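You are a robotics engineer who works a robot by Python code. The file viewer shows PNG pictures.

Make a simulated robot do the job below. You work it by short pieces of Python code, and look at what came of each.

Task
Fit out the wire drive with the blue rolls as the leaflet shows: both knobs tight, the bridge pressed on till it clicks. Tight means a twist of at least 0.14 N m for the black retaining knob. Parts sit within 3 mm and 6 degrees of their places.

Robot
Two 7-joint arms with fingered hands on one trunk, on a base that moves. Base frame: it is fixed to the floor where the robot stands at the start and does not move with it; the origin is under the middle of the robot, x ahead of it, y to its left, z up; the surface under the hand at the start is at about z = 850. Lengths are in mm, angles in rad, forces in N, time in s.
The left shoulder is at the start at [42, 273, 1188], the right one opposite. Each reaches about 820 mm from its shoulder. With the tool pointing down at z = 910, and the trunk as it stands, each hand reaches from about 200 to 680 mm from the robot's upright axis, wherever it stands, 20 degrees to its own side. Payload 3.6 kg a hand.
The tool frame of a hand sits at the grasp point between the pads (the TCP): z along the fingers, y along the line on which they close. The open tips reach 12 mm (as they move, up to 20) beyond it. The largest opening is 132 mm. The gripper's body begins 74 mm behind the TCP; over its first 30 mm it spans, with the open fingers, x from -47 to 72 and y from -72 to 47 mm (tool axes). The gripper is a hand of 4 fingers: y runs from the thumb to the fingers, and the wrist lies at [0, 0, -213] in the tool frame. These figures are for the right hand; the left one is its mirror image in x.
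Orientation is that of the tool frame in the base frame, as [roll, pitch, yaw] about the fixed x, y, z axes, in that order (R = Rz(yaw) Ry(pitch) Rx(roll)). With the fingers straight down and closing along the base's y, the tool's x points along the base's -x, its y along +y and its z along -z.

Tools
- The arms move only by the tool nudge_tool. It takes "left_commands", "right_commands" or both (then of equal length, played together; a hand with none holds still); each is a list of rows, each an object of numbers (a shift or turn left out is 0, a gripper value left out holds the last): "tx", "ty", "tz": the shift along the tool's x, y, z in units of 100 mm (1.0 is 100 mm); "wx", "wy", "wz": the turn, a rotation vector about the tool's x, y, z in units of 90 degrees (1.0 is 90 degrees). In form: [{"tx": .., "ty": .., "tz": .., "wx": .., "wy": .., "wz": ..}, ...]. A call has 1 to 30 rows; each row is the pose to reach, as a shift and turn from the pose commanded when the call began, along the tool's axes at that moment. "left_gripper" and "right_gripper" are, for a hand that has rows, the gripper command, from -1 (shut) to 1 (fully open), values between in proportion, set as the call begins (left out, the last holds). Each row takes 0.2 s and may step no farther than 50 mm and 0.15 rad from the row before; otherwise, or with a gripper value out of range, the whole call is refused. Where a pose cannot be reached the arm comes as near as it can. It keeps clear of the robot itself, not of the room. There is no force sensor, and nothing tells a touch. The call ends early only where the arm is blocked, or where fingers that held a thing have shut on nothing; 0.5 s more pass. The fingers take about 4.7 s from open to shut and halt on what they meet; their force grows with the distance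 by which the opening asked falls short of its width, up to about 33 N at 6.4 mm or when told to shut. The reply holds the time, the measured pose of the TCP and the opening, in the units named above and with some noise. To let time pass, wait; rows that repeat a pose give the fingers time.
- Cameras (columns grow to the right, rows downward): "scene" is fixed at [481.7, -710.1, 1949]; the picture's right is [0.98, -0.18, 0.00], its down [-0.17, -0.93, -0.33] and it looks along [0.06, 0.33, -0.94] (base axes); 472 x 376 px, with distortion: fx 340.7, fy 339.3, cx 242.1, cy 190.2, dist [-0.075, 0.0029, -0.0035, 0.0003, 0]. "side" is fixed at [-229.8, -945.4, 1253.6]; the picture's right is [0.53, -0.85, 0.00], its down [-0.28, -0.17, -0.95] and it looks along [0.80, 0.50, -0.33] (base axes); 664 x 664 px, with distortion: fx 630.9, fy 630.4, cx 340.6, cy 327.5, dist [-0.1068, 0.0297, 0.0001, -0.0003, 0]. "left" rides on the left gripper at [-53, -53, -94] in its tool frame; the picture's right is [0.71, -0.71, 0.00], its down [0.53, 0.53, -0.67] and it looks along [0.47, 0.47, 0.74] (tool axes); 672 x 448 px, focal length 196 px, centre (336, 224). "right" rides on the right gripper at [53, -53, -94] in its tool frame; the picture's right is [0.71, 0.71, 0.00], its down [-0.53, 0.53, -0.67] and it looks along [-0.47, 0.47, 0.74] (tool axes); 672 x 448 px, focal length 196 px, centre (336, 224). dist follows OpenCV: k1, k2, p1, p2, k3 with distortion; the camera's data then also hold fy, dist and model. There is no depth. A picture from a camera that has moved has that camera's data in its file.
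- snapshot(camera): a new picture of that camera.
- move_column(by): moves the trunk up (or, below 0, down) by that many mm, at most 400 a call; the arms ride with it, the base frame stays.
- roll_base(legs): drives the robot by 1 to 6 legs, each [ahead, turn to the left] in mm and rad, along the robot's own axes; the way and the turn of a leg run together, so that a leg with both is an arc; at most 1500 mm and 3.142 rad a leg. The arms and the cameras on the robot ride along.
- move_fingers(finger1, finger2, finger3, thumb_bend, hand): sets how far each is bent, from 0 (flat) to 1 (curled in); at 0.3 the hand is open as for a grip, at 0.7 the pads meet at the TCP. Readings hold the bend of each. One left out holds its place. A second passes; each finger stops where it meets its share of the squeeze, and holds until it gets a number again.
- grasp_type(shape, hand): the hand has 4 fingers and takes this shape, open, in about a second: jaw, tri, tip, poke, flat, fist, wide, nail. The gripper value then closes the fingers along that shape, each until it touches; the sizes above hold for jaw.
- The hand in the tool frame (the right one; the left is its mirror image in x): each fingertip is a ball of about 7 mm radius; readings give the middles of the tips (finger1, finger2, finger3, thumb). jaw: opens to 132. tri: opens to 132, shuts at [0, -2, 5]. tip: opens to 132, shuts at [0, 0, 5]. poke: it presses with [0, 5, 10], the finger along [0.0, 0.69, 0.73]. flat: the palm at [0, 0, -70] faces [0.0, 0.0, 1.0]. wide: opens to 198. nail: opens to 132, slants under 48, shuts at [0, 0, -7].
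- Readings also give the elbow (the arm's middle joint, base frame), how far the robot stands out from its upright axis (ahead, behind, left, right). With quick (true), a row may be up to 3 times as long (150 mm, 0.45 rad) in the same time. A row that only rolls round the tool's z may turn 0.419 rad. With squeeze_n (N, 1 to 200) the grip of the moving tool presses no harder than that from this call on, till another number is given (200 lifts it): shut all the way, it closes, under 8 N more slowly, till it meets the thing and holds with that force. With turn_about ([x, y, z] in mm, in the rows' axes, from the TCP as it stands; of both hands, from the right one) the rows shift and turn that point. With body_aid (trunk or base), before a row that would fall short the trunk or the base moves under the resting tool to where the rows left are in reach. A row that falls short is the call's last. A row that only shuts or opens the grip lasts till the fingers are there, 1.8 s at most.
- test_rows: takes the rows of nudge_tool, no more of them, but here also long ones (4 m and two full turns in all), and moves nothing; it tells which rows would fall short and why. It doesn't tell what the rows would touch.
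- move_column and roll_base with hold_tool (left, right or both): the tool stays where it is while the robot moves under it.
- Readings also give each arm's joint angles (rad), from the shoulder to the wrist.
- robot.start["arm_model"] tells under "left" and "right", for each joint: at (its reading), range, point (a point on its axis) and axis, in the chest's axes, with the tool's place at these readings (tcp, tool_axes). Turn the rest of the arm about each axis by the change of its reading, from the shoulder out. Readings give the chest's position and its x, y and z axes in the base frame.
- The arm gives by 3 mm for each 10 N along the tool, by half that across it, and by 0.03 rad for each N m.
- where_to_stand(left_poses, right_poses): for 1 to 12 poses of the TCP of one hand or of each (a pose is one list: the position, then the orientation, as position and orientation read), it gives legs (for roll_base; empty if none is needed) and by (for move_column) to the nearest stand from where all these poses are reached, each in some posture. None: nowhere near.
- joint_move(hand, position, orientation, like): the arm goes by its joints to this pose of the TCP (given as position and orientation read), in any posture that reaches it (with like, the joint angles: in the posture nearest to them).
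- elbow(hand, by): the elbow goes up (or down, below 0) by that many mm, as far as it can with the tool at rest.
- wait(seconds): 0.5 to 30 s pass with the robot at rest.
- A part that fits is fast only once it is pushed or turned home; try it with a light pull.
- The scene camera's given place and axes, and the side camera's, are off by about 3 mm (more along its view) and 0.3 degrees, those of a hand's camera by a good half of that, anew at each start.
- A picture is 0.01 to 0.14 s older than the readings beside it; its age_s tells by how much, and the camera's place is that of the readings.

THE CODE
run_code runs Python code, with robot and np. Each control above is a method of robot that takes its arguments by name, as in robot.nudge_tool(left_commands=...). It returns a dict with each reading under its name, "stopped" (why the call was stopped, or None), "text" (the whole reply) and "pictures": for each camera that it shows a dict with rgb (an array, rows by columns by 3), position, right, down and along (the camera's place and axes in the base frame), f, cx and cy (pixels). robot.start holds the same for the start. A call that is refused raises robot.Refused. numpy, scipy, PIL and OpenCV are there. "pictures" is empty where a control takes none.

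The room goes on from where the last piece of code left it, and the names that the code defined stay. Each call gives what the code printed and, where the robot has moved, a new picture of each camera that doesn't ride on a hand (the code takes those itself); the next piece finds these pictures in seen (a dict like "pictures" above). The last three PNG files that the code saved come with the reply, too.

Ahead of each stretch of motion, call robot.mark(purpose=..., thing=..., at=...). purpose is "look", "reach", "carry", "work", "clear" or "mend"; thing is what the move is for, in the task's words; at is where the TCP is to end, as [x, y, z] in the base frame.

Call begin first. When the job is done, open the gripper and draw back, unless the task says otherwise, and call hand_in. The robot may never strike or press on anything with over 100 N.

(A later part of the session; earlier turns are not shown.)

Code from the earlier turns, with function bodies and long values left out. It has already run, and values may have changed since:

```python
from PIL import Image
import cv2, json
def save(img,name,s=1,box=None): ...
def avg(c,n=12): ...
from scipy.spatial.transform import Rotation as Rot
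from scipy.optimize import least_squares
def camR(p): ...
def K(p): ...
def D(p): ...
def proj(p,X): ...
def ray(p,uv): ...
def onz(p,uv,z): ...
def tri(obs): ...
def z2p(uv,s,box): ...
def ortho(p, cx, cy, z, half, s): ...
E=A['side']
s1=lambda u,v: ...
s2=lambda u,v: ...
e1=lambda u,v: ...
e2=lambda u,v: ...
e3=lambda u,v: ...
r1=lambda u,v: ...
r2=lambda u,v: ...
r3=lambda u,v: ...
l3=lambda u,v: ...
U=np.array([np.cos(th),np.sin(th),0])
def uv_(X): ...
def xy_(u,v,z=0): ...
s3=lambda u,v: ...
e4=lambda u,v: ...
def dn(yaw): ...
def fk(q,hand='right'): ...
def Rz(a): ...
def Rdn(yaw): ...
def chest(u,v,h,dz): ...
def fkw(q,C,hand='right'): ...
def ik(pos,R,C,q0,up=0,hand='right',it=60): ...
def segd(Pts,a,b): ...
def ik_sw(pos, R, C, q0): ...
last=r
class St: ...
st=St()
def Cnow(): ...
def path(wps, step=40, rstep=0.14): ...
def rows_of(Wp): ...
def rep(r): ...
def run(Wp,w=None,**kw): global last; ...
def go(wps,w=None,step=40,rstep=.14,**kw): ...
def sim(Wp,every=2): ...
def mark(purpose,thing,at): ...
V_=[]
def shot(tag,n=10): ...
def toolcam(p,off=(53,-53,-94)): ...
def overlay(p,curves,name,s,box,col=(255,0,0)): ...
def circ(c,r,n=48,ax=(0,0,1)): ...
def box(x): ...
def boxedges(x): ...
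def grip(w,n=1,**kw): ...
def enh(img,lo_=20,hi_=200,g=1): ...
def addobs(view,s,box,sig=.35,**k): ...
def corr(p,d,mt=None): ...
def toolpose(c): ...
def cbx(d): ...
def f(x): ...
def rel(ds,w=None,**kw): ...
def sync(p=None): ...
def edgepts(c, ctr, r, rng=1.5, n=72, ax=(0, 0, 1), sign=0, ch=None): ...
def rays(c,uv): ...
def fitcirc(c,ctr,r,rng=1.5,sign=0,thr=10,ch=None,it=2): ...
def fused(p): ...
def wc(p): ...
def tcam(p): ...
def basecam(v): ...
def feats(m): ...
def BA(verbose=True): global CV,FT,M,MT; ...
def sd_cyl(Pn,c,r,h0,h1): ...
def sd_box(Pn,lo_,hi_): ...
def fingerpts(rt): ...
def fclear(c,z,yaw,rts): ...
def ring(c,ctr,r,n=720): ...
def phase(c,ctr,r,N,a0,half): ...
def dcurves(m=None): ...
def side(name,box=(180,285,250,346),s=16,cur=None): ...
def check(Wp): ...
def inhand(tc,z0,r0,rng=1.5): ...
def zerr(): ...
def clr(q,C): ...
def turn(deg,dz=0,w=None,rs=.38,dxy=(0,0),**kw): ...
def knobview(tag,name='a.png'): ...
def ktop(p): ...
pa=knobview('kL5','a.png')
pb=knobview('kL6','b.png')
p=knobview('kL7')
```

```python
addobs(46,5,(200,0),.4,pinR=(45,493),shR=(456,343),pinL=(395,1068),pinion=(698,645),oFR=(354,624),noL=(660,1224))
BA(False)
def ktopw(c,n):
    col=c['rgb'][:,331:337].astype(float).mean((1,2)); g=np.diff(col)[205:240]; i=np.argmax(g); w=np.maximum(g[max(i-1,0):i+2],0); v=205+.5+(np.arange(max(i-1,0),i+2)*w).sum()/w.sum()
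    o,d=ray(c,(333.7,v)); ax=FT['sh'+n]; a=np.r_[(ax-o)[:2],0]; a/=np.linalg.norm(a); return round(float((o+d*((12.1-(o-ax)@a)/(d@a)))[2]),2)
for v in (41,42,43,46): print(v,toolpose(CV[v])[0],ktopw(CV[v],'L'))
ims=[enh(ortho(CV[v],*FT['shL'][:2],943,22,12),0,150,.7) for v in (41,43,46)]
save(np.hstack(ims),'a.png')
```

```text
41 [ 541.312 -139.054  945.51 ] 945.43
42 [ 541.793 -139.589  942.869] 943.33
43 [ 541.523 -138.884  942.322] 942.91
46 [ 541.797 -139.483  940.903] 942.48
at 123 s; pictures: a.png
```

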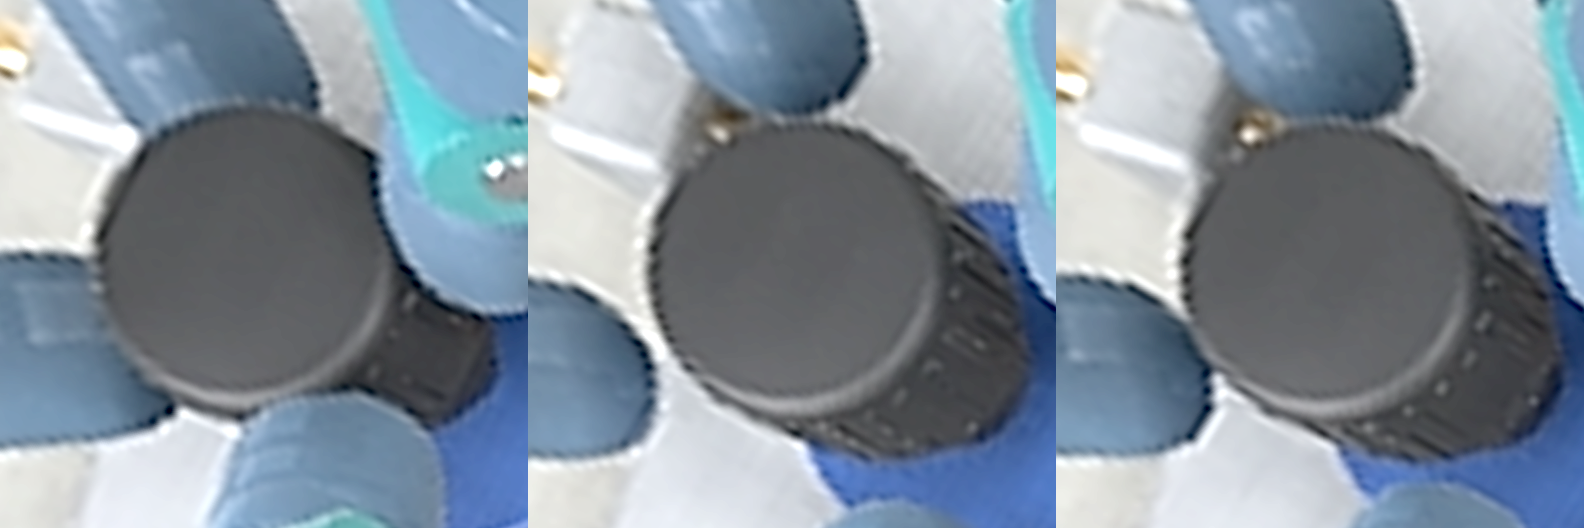

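```python
st.p=toolpose(CV[46])[0]
rel([(-.2,.5,1.0)],w=18,squeeze_n=10)
grip(18)
pa=knobview('kL8','a.png')
turn(-295,-2.0,rs=.195)
pb=knobview('kL9','b.png'); print(ktop(pa),ktop(pb),clr(np.array(last['right_joint angles']),Cnow()))
overlay(dict(wc(pb),rgb=enh(pb['rgb'],0,200,.7)),dcurves(),'d.png',5,(200,0,480,260))
```

```text
t 123.6 stop None | cmd uv [558.8  19.6 941.9] yaw 373.0 | err [-0.1 -0.8 -0.3] rot mrad [-5.  1. -1.] | w 24.3
   q [1.386, 0.539, -1.888, 1.827, -1.874, 0.977, -2.621] elbow [ 745. -123. 1324.] chest z 1355.3 tips [[18.1, -0.8, 5.2], [-0.5, 17.5, 4.9], [-19.1, 0.0, 5.1], [0.0, -18.7, 4.8]]
t 124.3 stop None | cmd uv [558.8  19.6 941.9] yaw 373.0 | err [ 0.  -0.3 -1.3] rot mrad [-5.  3. -1.] | w 25.0
   q [1.386, 0.538, -1.888, 1.826, -1.876, 0.977, -2.62] elbow [ 743. -125. 1325.] chest z 1355.3 tips [[15.6, 0.6, 4.1], [-0.7, 16.5, 4.5], [-17.9, 0.5, 4.2], [0.0, -16.7, 3.3]]
view 47 cam in read tool [ 53.5 -53.  -93.4] in cmd tool [ 53.2 -52.8 -92.6]
tool [ 541.45  -139.113  940.122]
t 130.6 stop None | cmd uv [558.8  19.6 939.9] yaw 78.0 | err [-0.9 -0.1 -1.2] rot mrad [-3.  4. -4.] | w 24.9
   q [0.696, 0.48, -1.093, 1.819, -2.304, 1.646, 2.14] elbow [ 716. -226. 1151.] chest z 1356.0 tips [[16.4, -0.1, 4.3], [-0.7, 16.5, 4.5], [-16.2, -0.1, 4.6], [0.0, -16.7, 3.3]]
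view 48 cam in read tool [ 52.3 -53.6 -95.9] in cmd tool [ 52.4 -52.8 -94.7]
tool [ 540.914 -138.62   939.42 ]
-2.04 -2.49 {'fore': 90, 'wrist': 187, 'elb': 48, 'hand': 99, 'cam': 113}
at 131 s; pictures: scene, side, a.png, b.png, d.png
```

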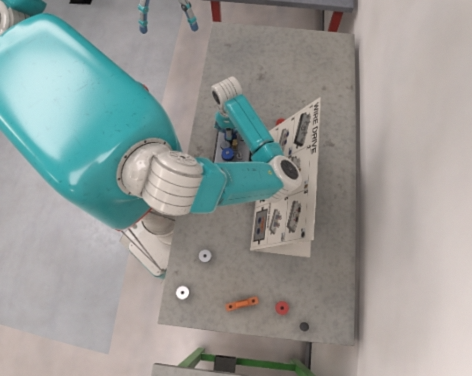

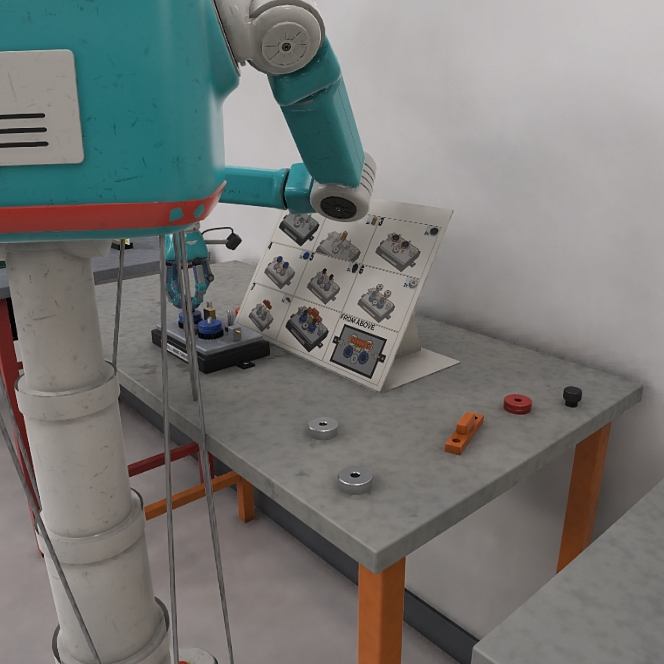

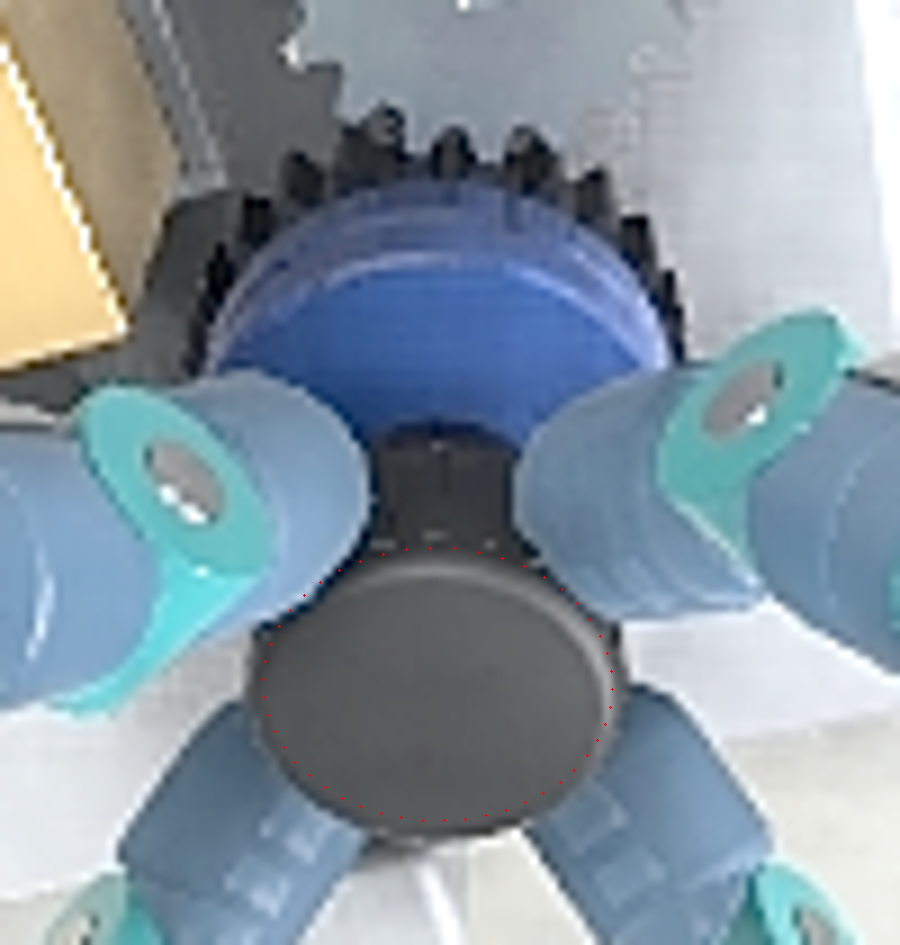

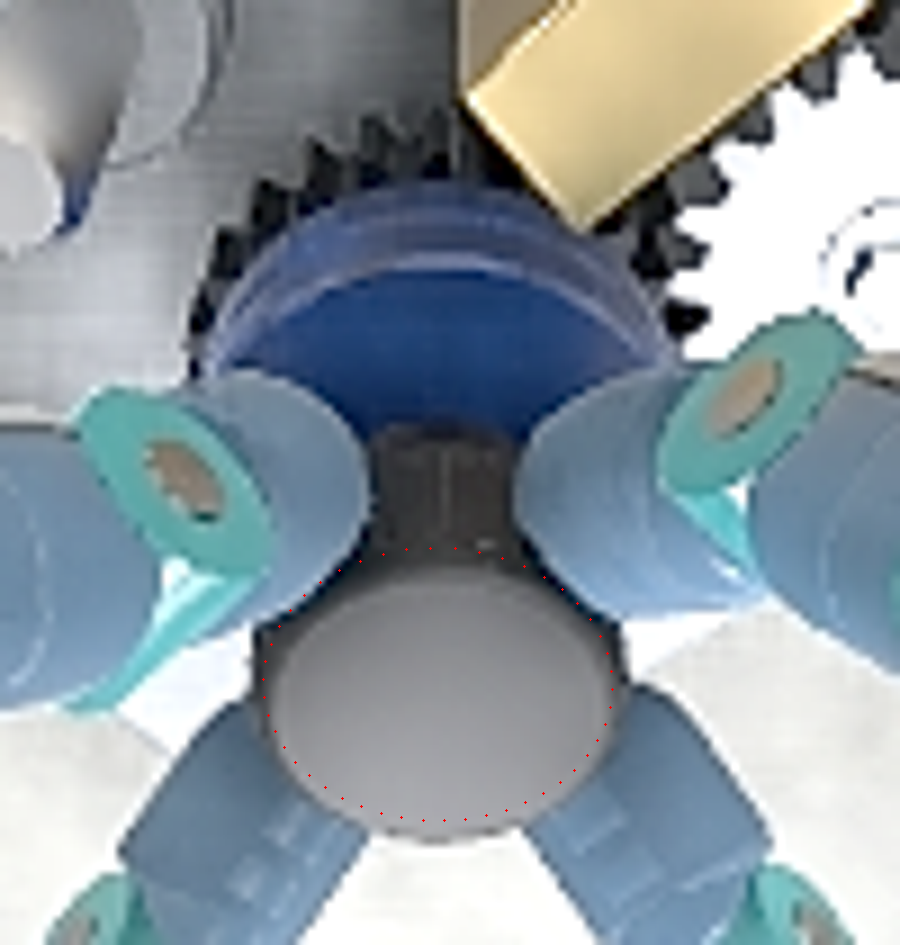

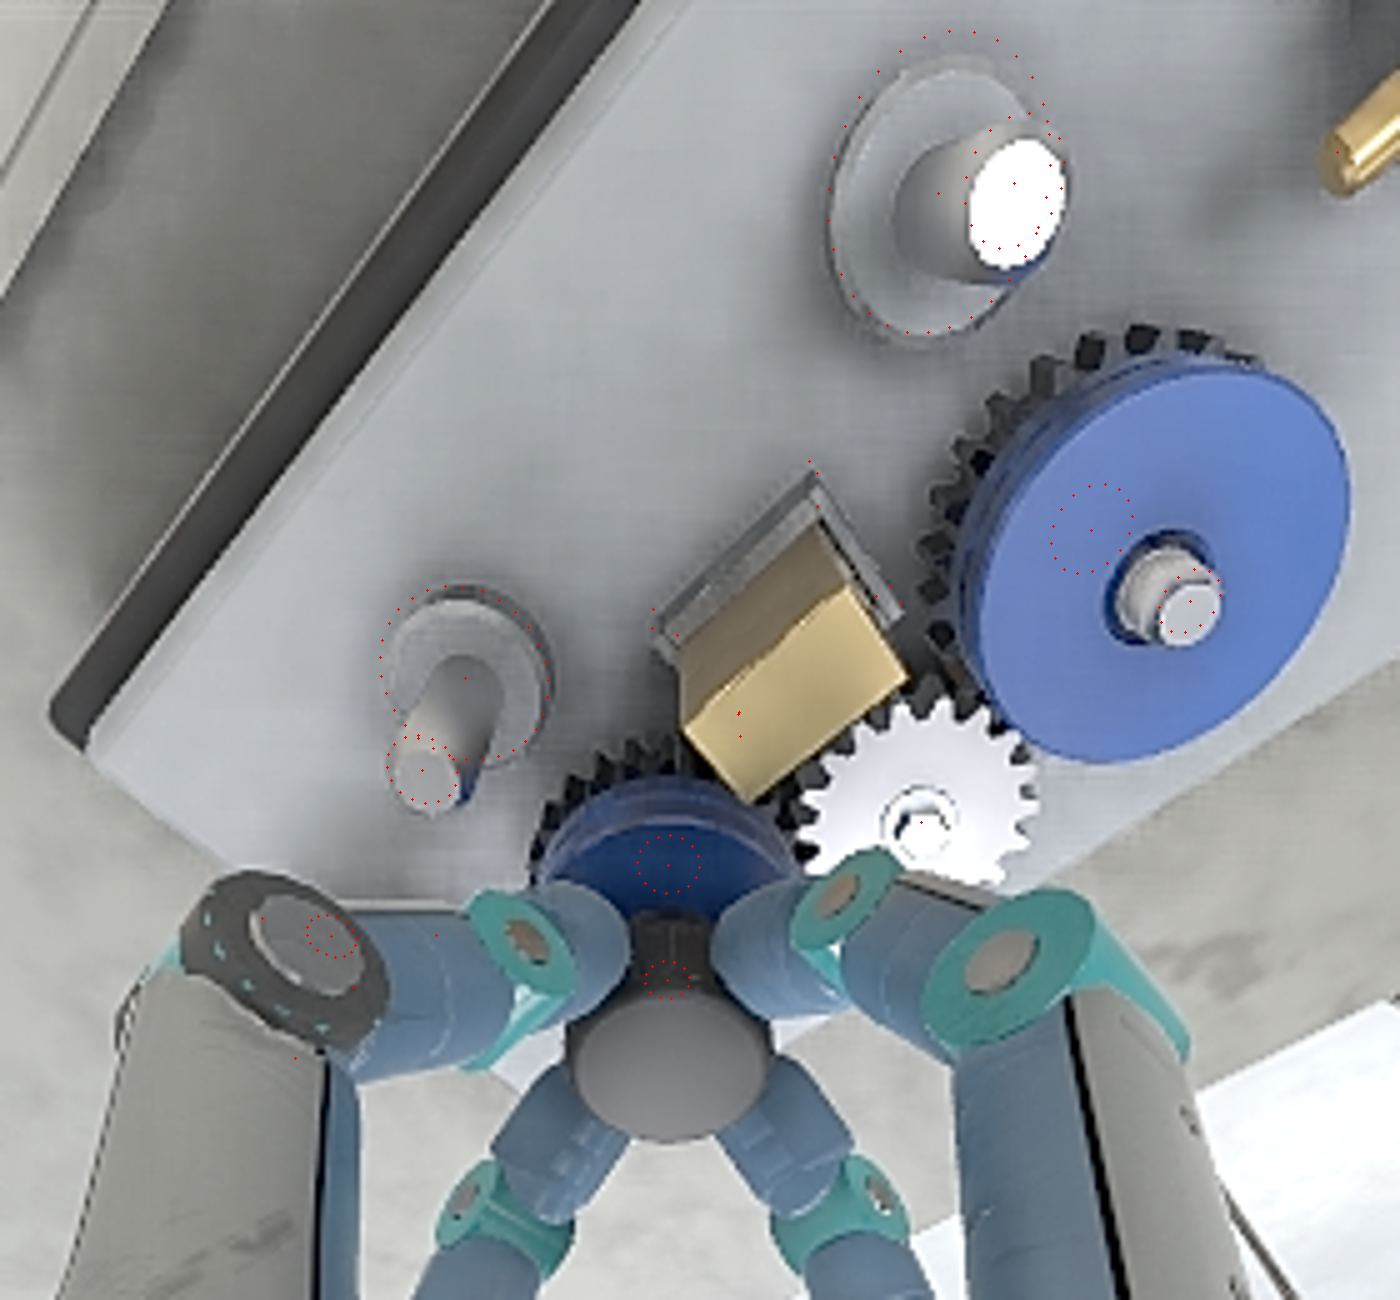

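```python
addobs(48,5,(200,0),.4,pinR=(1017,203),shR=(1189,613),pinL=(427,776),colL=(467,686),pinion=(923,833),oFR=(814,485),oNR=(901,619),niR=(1342,167))
BA(False)
for v in (41,42,43,46,48): print(v,toolpose(CV[v])[0],ktopw(CV[v],'L'))
c2=CV[2]; h=fitcirc(c2,FT['knob1']-[0,0,2],13,2,sign=1); print(h)
for N in range(20,28): print(N,phase(c2,h[0],12.8,N,0,179),end='; ')
save(enh(ortho(c2,*h[0],18,22),0,200),'a.png')
e=avg('side',8)
def sidecrop(e,box,s): return np.array(Image.fromarray(enh(e['rgb'],0,170,.7)).crop(box).resize(((box[2]-box[0])*s,(box[3]-box[1])*s),Image.BICUBIC))
save(np.hstack([sidecrop(e,(175,290,205,330),22),sidecrop(E,(123,308,153,348),22)]),'b.png')
save(enh(V_[14]['rgb'],0,200),'c.png',6,(450,140,672,310))
```

```text
41 [ 541.291 -138.944  945.519] 945.51
42 [ 541.73  -139.496  942.865] 943.4
43 [ 541.517 -138.776  942.299] 942.96
46 [ 541.789 -139.372  940.883] 942.53
48 [ 541.581 -139.273  939.061] 941.77
(array([538.488,   5.546, 872.923]), np.float64(12.91), 72, 0.08)
20 (np.float64(-6.0), np.float64(0.5)); 21 (np.float64(-2.7), np.float64(0.6)); 22 (np.float64(-0.4), np.float64(1.6)); 23 (np.float64(4.5), np.float64(1.9)); 24 (np.float64(5.9), np.float64(4.9)); 25 (np.float64(7.0), np.float64(2.0)); 26 (np.float64(-2.4), np.float64(1.1)); 27 (np.float64(-0.4), np.float64(0.5));
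at 131 s; pictures: a.png, b.png, c.png
```

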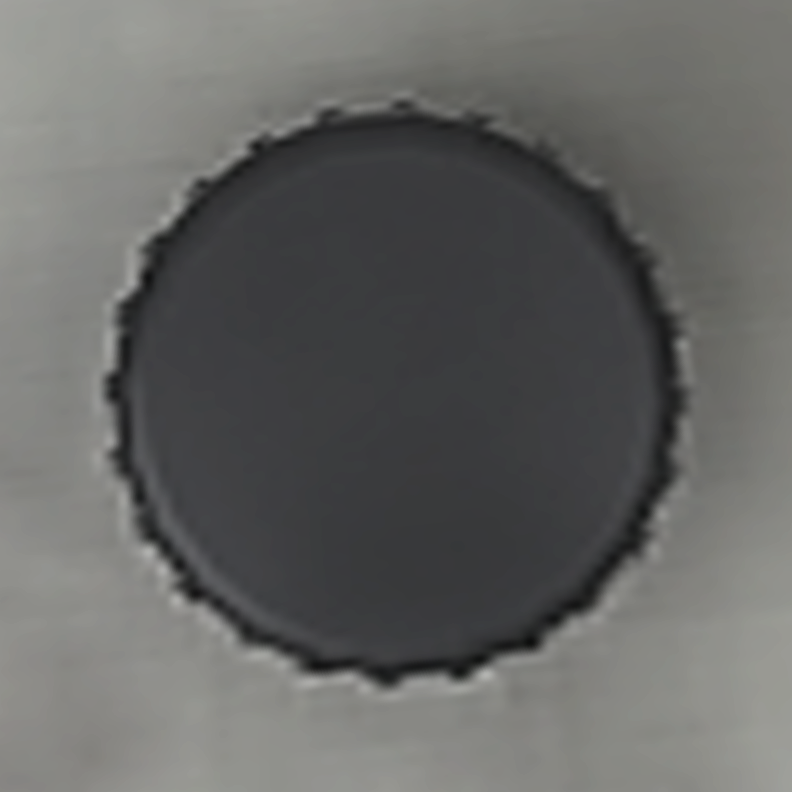

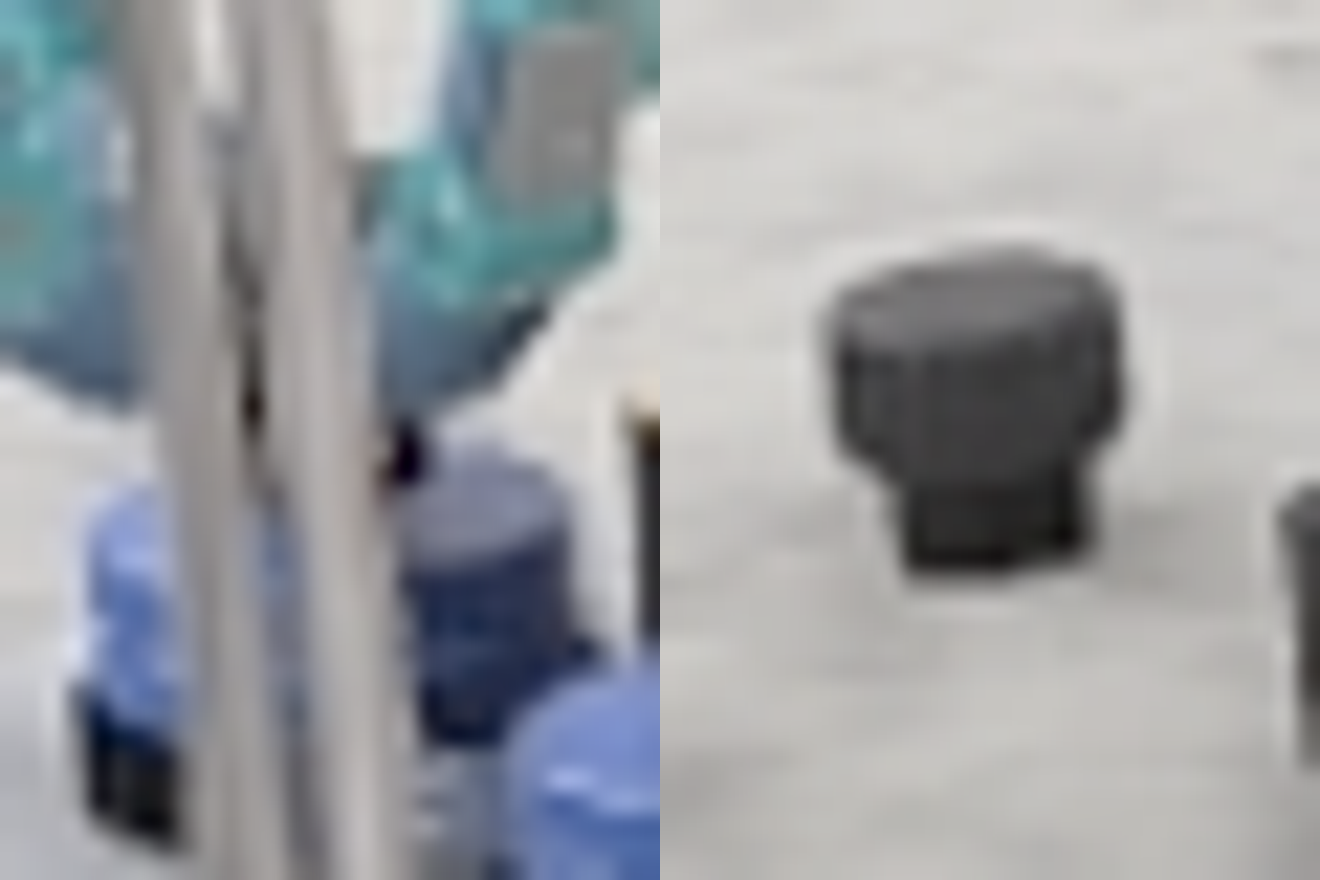

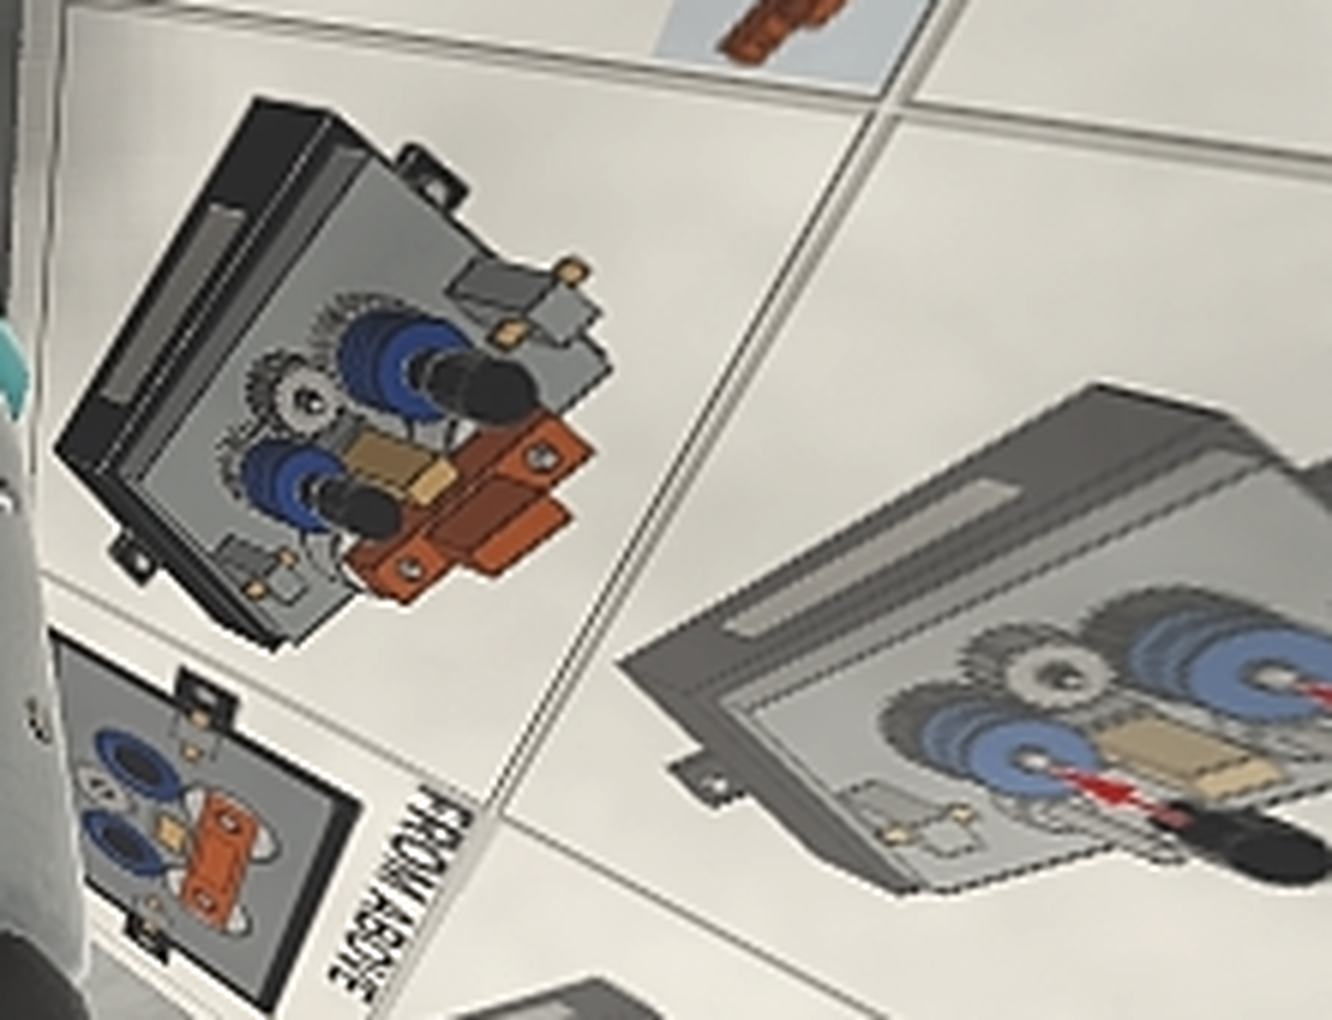

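```python
def ribs(p,z):
    tc=tcam(p); a=np.radians(np.arange(-65,-25,.1)); zz=np.arange(z+1,z+13,.1)
    Aa,Zz=np.meshgrid(a,zz); uv=proj(tc,np.c_[13*np.cos(Aa.ravel()),13*np.sin(Aa.ravel()),Zz.ravel()]).astype(np.float32)
    return cv2.remap(p['rgb'],uv[:,0].reshape(Aa.shape),uv[:,1].reshape(Aa.shape),cv2.INTER_CUBIC)
def kcrop(p): return np.array(Image.fromarray(enh(p['rgb'],0,110,.7)).crop((308,155,362,235)).resize((648,960),Image.BICUBIC))
def stroke(deg=295,back=295,sq=10,dz=-2.0,up=1.0):
    grip(34); turn(back,up); grip(18,squeeze_n=sq)
    pa=shot('ka',20); turn(-deg,dz,rs=.3); pb=shot('kb',20)
    print(ktop(pa),ktop(pb),clr(np.array(last['right_joint angles']),Cnow()))
    save(np.hstack([kcrop(pa),kcrop(pb)]),'a.png'); return pa,pb
pa,pb=stroke()
overlay(dict(wc(pb),rgb=enh(pb['rgb'],0,200,.7)),dcurves(),'d.png',5,(200,0,480,260))
```

```text
t 131.8 stop None | cmd uv [558.8  19.6 939.9] yaw 78.0 | err [ 0.1  0.3 -0.8] rot mrad [-1.  6.  0.] | w 34.5
   q [0.698, 0.478, -1.091, 1.815, -2.304, 1.644, 2.135] elbow [ 716. -226. 1151.] chest z 1356.0 tips [[22.9, 0.4, 5.8], [0.1, 23.2, 4.4], [-22.8, 0.3, 3.9], [-0.4, -22.6, 4.9]]
t 135.5 stop None | cmd uv [558.8  19.6 940.9] yaw 373.0 | err [ 0.8  1.1 -1.6] rot mrad [-3.  0. -2.] | w 33.4
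   q [1.381, 0.536, -1.885, 1.82, -1.878, 0.979, -2.623] elbow [ 745. -127. 1324.] chest z 1356.0 tips [[24.2, -0.5, 5.6], [0.0, 22.2, 6.3], [-22.8, 0.5, 5.5], [0.1, -23.9, 6.4]]
t 136.7 stop None | cmd uv [558.8  19.6 940.9] yaw 373.0 | err [-0.4  1.1 -1.9] rot mrad [-5. -0. -2.] | w 22.7
   q [1.379, 0.536, -1.887, 1.82, -1.88, 0.979, -2.621] elbow [ 745. -126. 1323.] chest z 1356.0 tips [[16.3, 0.2, 3.3], [-0.2, 15.9, 5.1], [-18.1, 0.0, 4.9], [-0.4, -18.3, 6.2]]
view 49 cam in read tool [ 52.6 -53.6 -95.5] in cmd tool [ 52.7 -51.9 -93.9]
t 140.8 stop None | cmd uv [558.8  19.6 938.9] yaw 78.0 | err [ 0.1 -0.3 -0.4] rot mrad [-0.  3.  4.] | w 22.2
   q [0.698, 0.478, -1.091, 1.817, -2.302, 1.649, 2.135] elbow [ 713. -225. 1150.] chest z 1356.4 tips [[16.3, 0.2, 3.3], [-0.2, 15.9, 5.1], [-18.1, 0.1, 5.3], [-0.4, -18.3, 6.2]]
view 50 cam in read tool [ 52.6 -52.7 -95.5] in cmd tool [ 52.6 -53.3 -95. ]
-1.61 -1.61 {'fore': 92, 'wrist': 188, 'elb': 49, 'hand': 101, 'cam': 115}
at 141 s; pictures: scene, side, a.png, d.png
```

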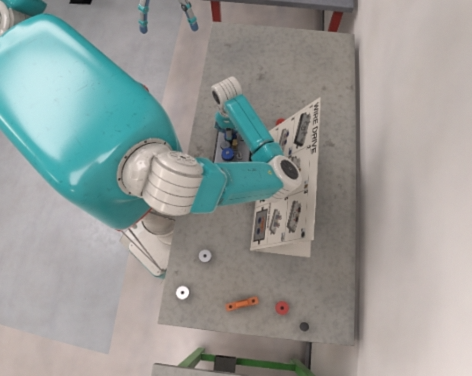

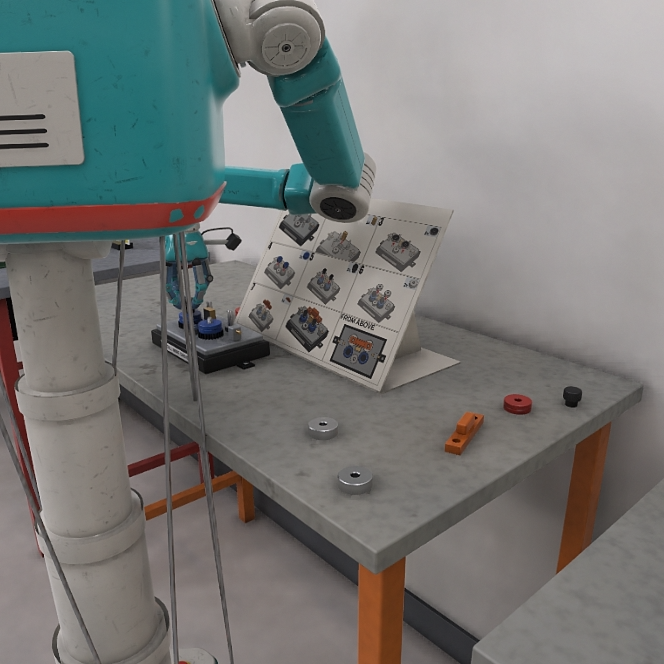

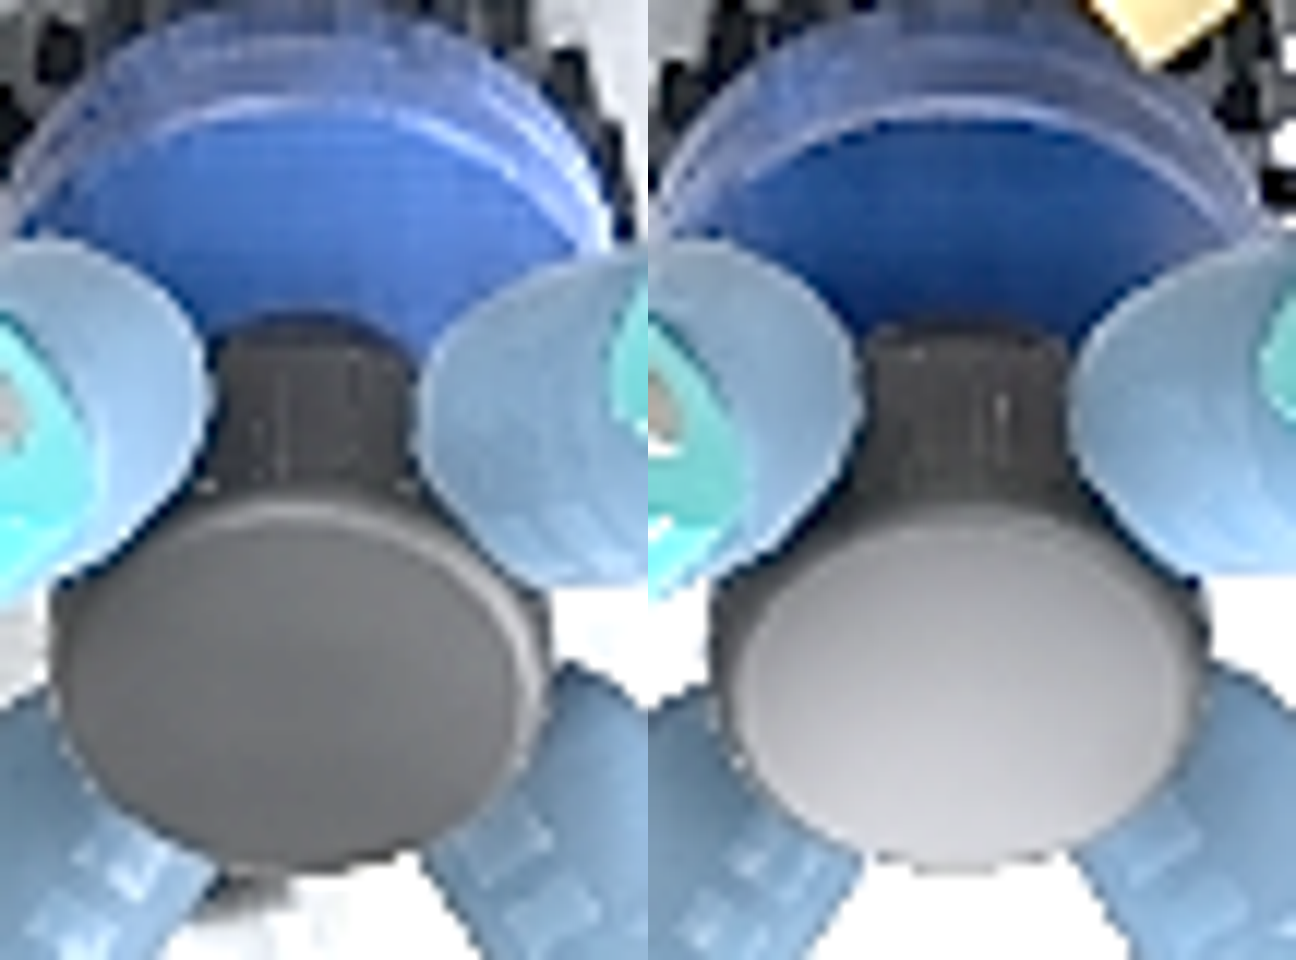

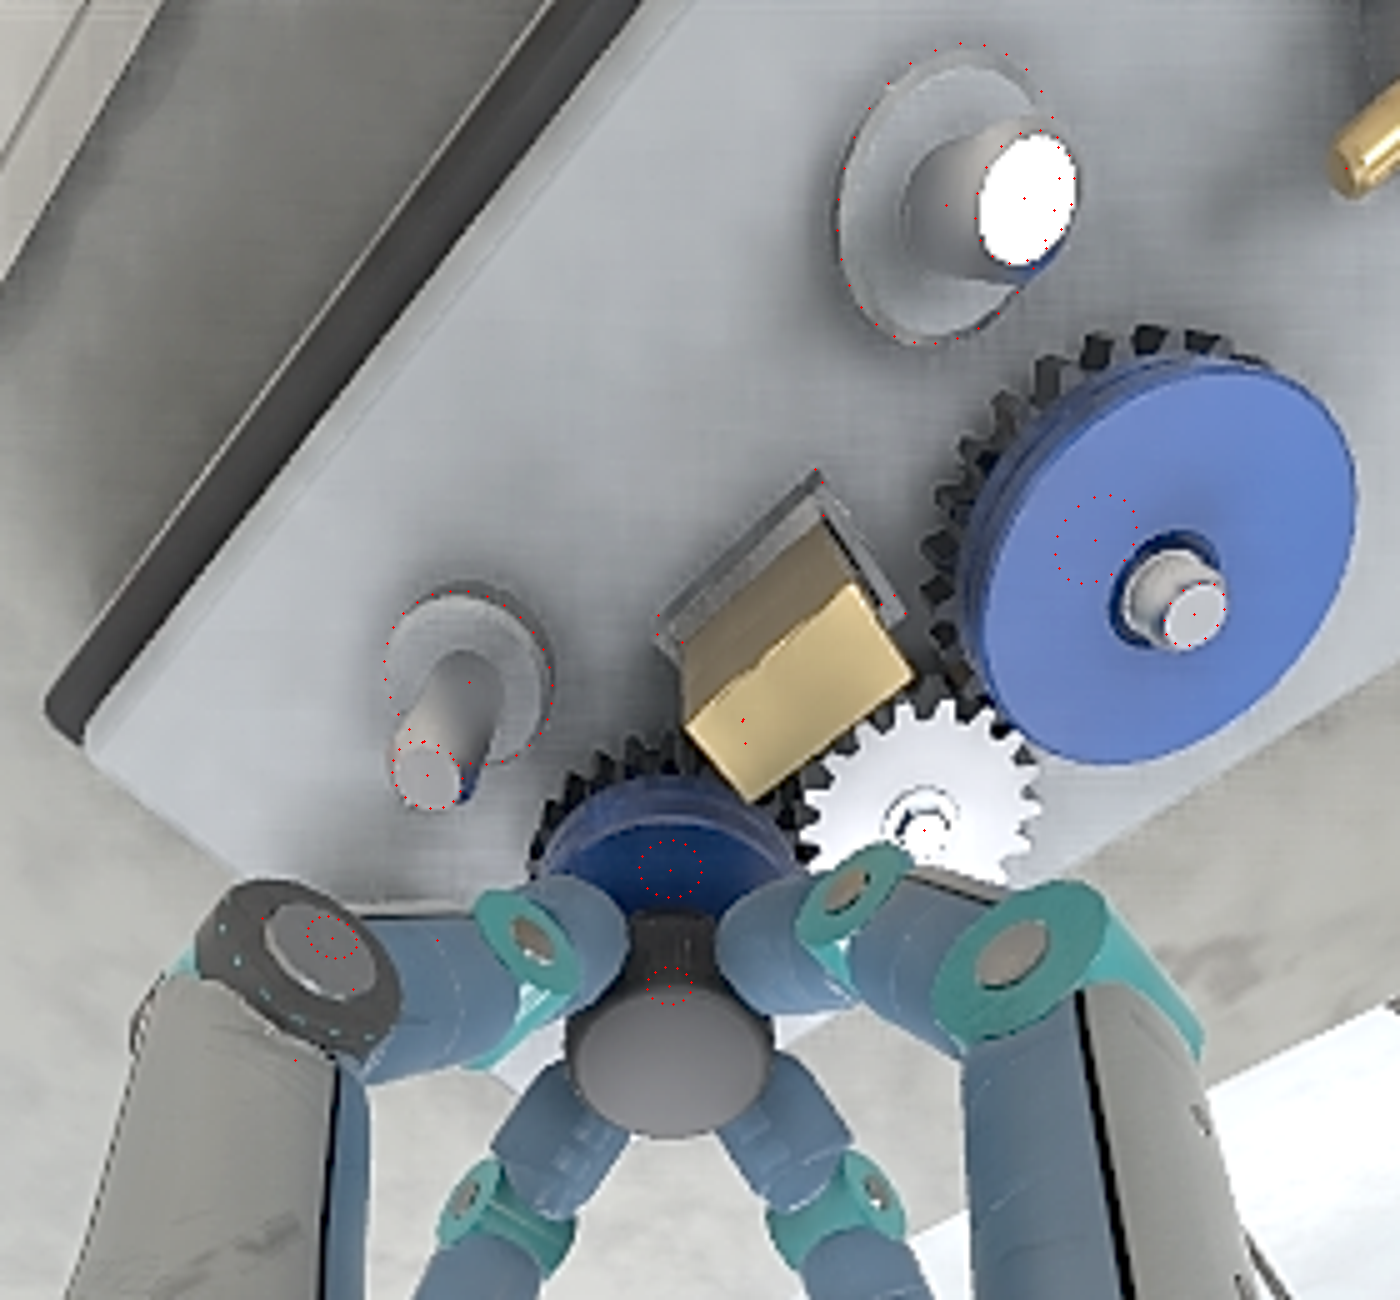

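```python
addobs(50,5,(200,0),.4,pinR=(1028,199),shR=(1195,614),pinL=(426,775),colL=(468,682),pinion=(925,834),oFR=(818,483),oNR=(905,619),niR=(1353,168))
BA(False)
for v in (42,48,50): print(v,toolpose(CV[v])[0],ktopw(CV[v],'L'))
def relrot(pa,pb):
    # camera turn and shift between two near views, from the room and table outside the hand
    ga,gb=[cv2.GaussianBlur(cv2.cvtColor(p['rgb'],cv2.COLOR_RGB2GRAY),(0,0),.9) for p in (pa,pb)]
    m=np.full(ga.shape,255,np.uint8); m[150:,185:480]=0; m[330:,135:525]=0; m[:8]=0;m[-8:]=0;m[:,:8]=0;m[:,-8:]=0
    p0=cv2.goodFeaturesToTrack(ga,400,.01,5,mask=m); p1,s,e=cv2.calcOpticalFlowPyrLK(ga,gb,p0,None,winSize=(13,13),maxLevel=1)
    k=s.ravel()==1; p0=p0[k,0].astype(float);p1=p1[k,0].astype(float); c=wc(pa); d=rays(c,p0); o=c['position']
    X=[]
    for di in d:
        t=2500/np.linalg.norm(di)
        if di[2]<0:
            t=min(t,-o[2]/di[2]); q=uv_(o+di*(852-o[2])/di[2])
            if 409<q[0]<1009 and -615<q[1]<587: t=(852-o[2])/di[2]
            q=uv_(o+di*(900-o[2])/di[2])
            if 512<q[0]<648 and -112<q[1]<80: t=(903-o[2])/di[2]
        n=U*262-np.array([0,0,150]); tl=((xy_(669,0,850)-o)@n)/(di@n); q=uv_(o+tl*di)
        if 0<tl<t and -360<q[1]<65 and q[2]<1112: t=tl
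        X.append(o+t*di)
    X=np.array(X); s=least_squares(lambda x:(proj(corr(c,x),X)-p1).ravel(),np.zeros(6),loss='cauchy',f_scale=.15)
    a,Ra=toolpose(c); b,Rb_=toolpose(corr(c,s.x))
    return 'shift',(b-a).round(2),'rot mrad',(Rot.from_matrix(Rb_@Ra.T).as_rotvec()*1000).round(1),len(X),np.median(np.abs(s.fun)).round(2)
print(relrot(V_[48],V_[50])); print(relrot(V_[47],V_[49])); print(relrot(V_[46],V_[47]))
save(np.vstack([V_[v]['rgb'][150:320,190:480] for v in (48,49,50)]),'a.png',3)
```

```text
42 [ 541.735 -139.49   942.888] 943.45
48 [ 541.587 -139.275  939.113] 941.83
50 [ 541.371 -138.955  938.496] 940.76
('shift', array([-0.16,  0.43, -0.68]), 'rot mrad', array([-1. ,  0.7,  7.8]), 397, np.float64(0.17))
('shift', array([ 0.03,  0.62, -0.96]), 'rot mrad', array([ 0.7, -0. , -0.2]), 250, np.float64(0.05))
('shift', array([-0.42,  0.33, -0.09]), 'rot mrad', array([-0.3,  0.4, -1.8]), 243, np.float64(0.04))
at 141 s; pictures: a.png
```

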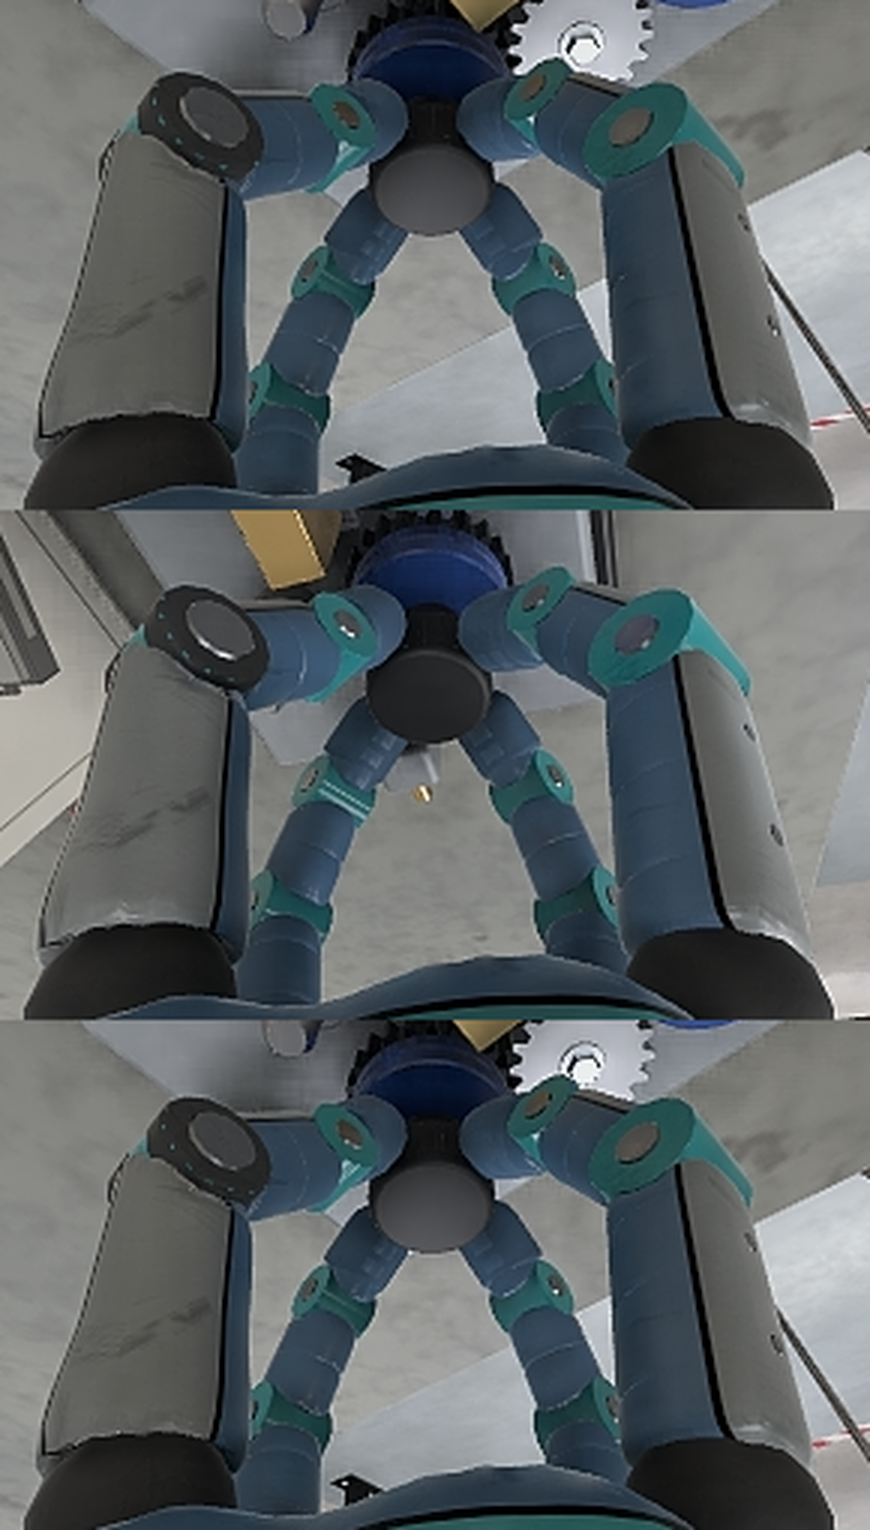

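```python
last=robot.wait(seconds=.5); rep(last); p1=shot('kw',20)
grip(34); p2=shot('ko',20)
print(relrot(V_[50],p1)); print(relrot(p1,p2))
save(np.hstack([kcrop(p1),kcrop(p2)]),'a.png')
side('c.png',box=(160,280,230,340),s=14,cur=[circ(FT['sbL']+[0,0,23],8.5)]);
```

```text
t 141.3 stop None | cmd uv [558.8  19.6 938.9] yaw 78.0 | err [ 0.  -0.2 -0.4] rot mrad [-0.  3.  5.] | w 22.0
   q [0.698, 0.478, -1.091, 1.817, -2.304, 1.648, 2.133] elbow [ 713. -225. 1150.] chest z 1356.4 tips [[16.3, 0.2, 3.3], [-0.2, 15.9, 5.1], [-18.1, 0.1, 5.3], [-0.4, -18.3, 6.2]]
view 51 cam in read tool [ 52.6 -52.7 -95.4] in cmd tool [ 52.5 -53.3 -94.9]
t 142.6 stop None | cmd uv [558.8  19.6 938.9] yaw 78.0 | err [-0.2  1.  -0.7] rot mrad [-0.  4.  5.] | w 32.9
   q [0.698, 0.476, -1.091, 1.817, -2.302, 1.648, 2.133] elbow [ 717. -224. 1149.] chest z 1356.4 tips [[22.5, -0.3, 5.5], [-0.2, 23.6, 4.9], [-22.4, 0.4, 4.8], [0.3, -23.7, 6.6]]
view 52 cam in read tool [ 53.3 -52.  -95. ] in cmd tool [ 52.  -52.3 -94.2]
('shift', array([-0.12,  0.06, -0.09]), 'rot mrad', array([ 0.4, -0.1, -0.7]), 372, np.float64(0.08))
('shift', array([-0.69,  0.98,  0.34]), 'rot mrad', array([0.9, 0.8, 0.5]), 341, np.float64(0.15))
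at 143 s; pictures: scene, side, a.png, c.png
```

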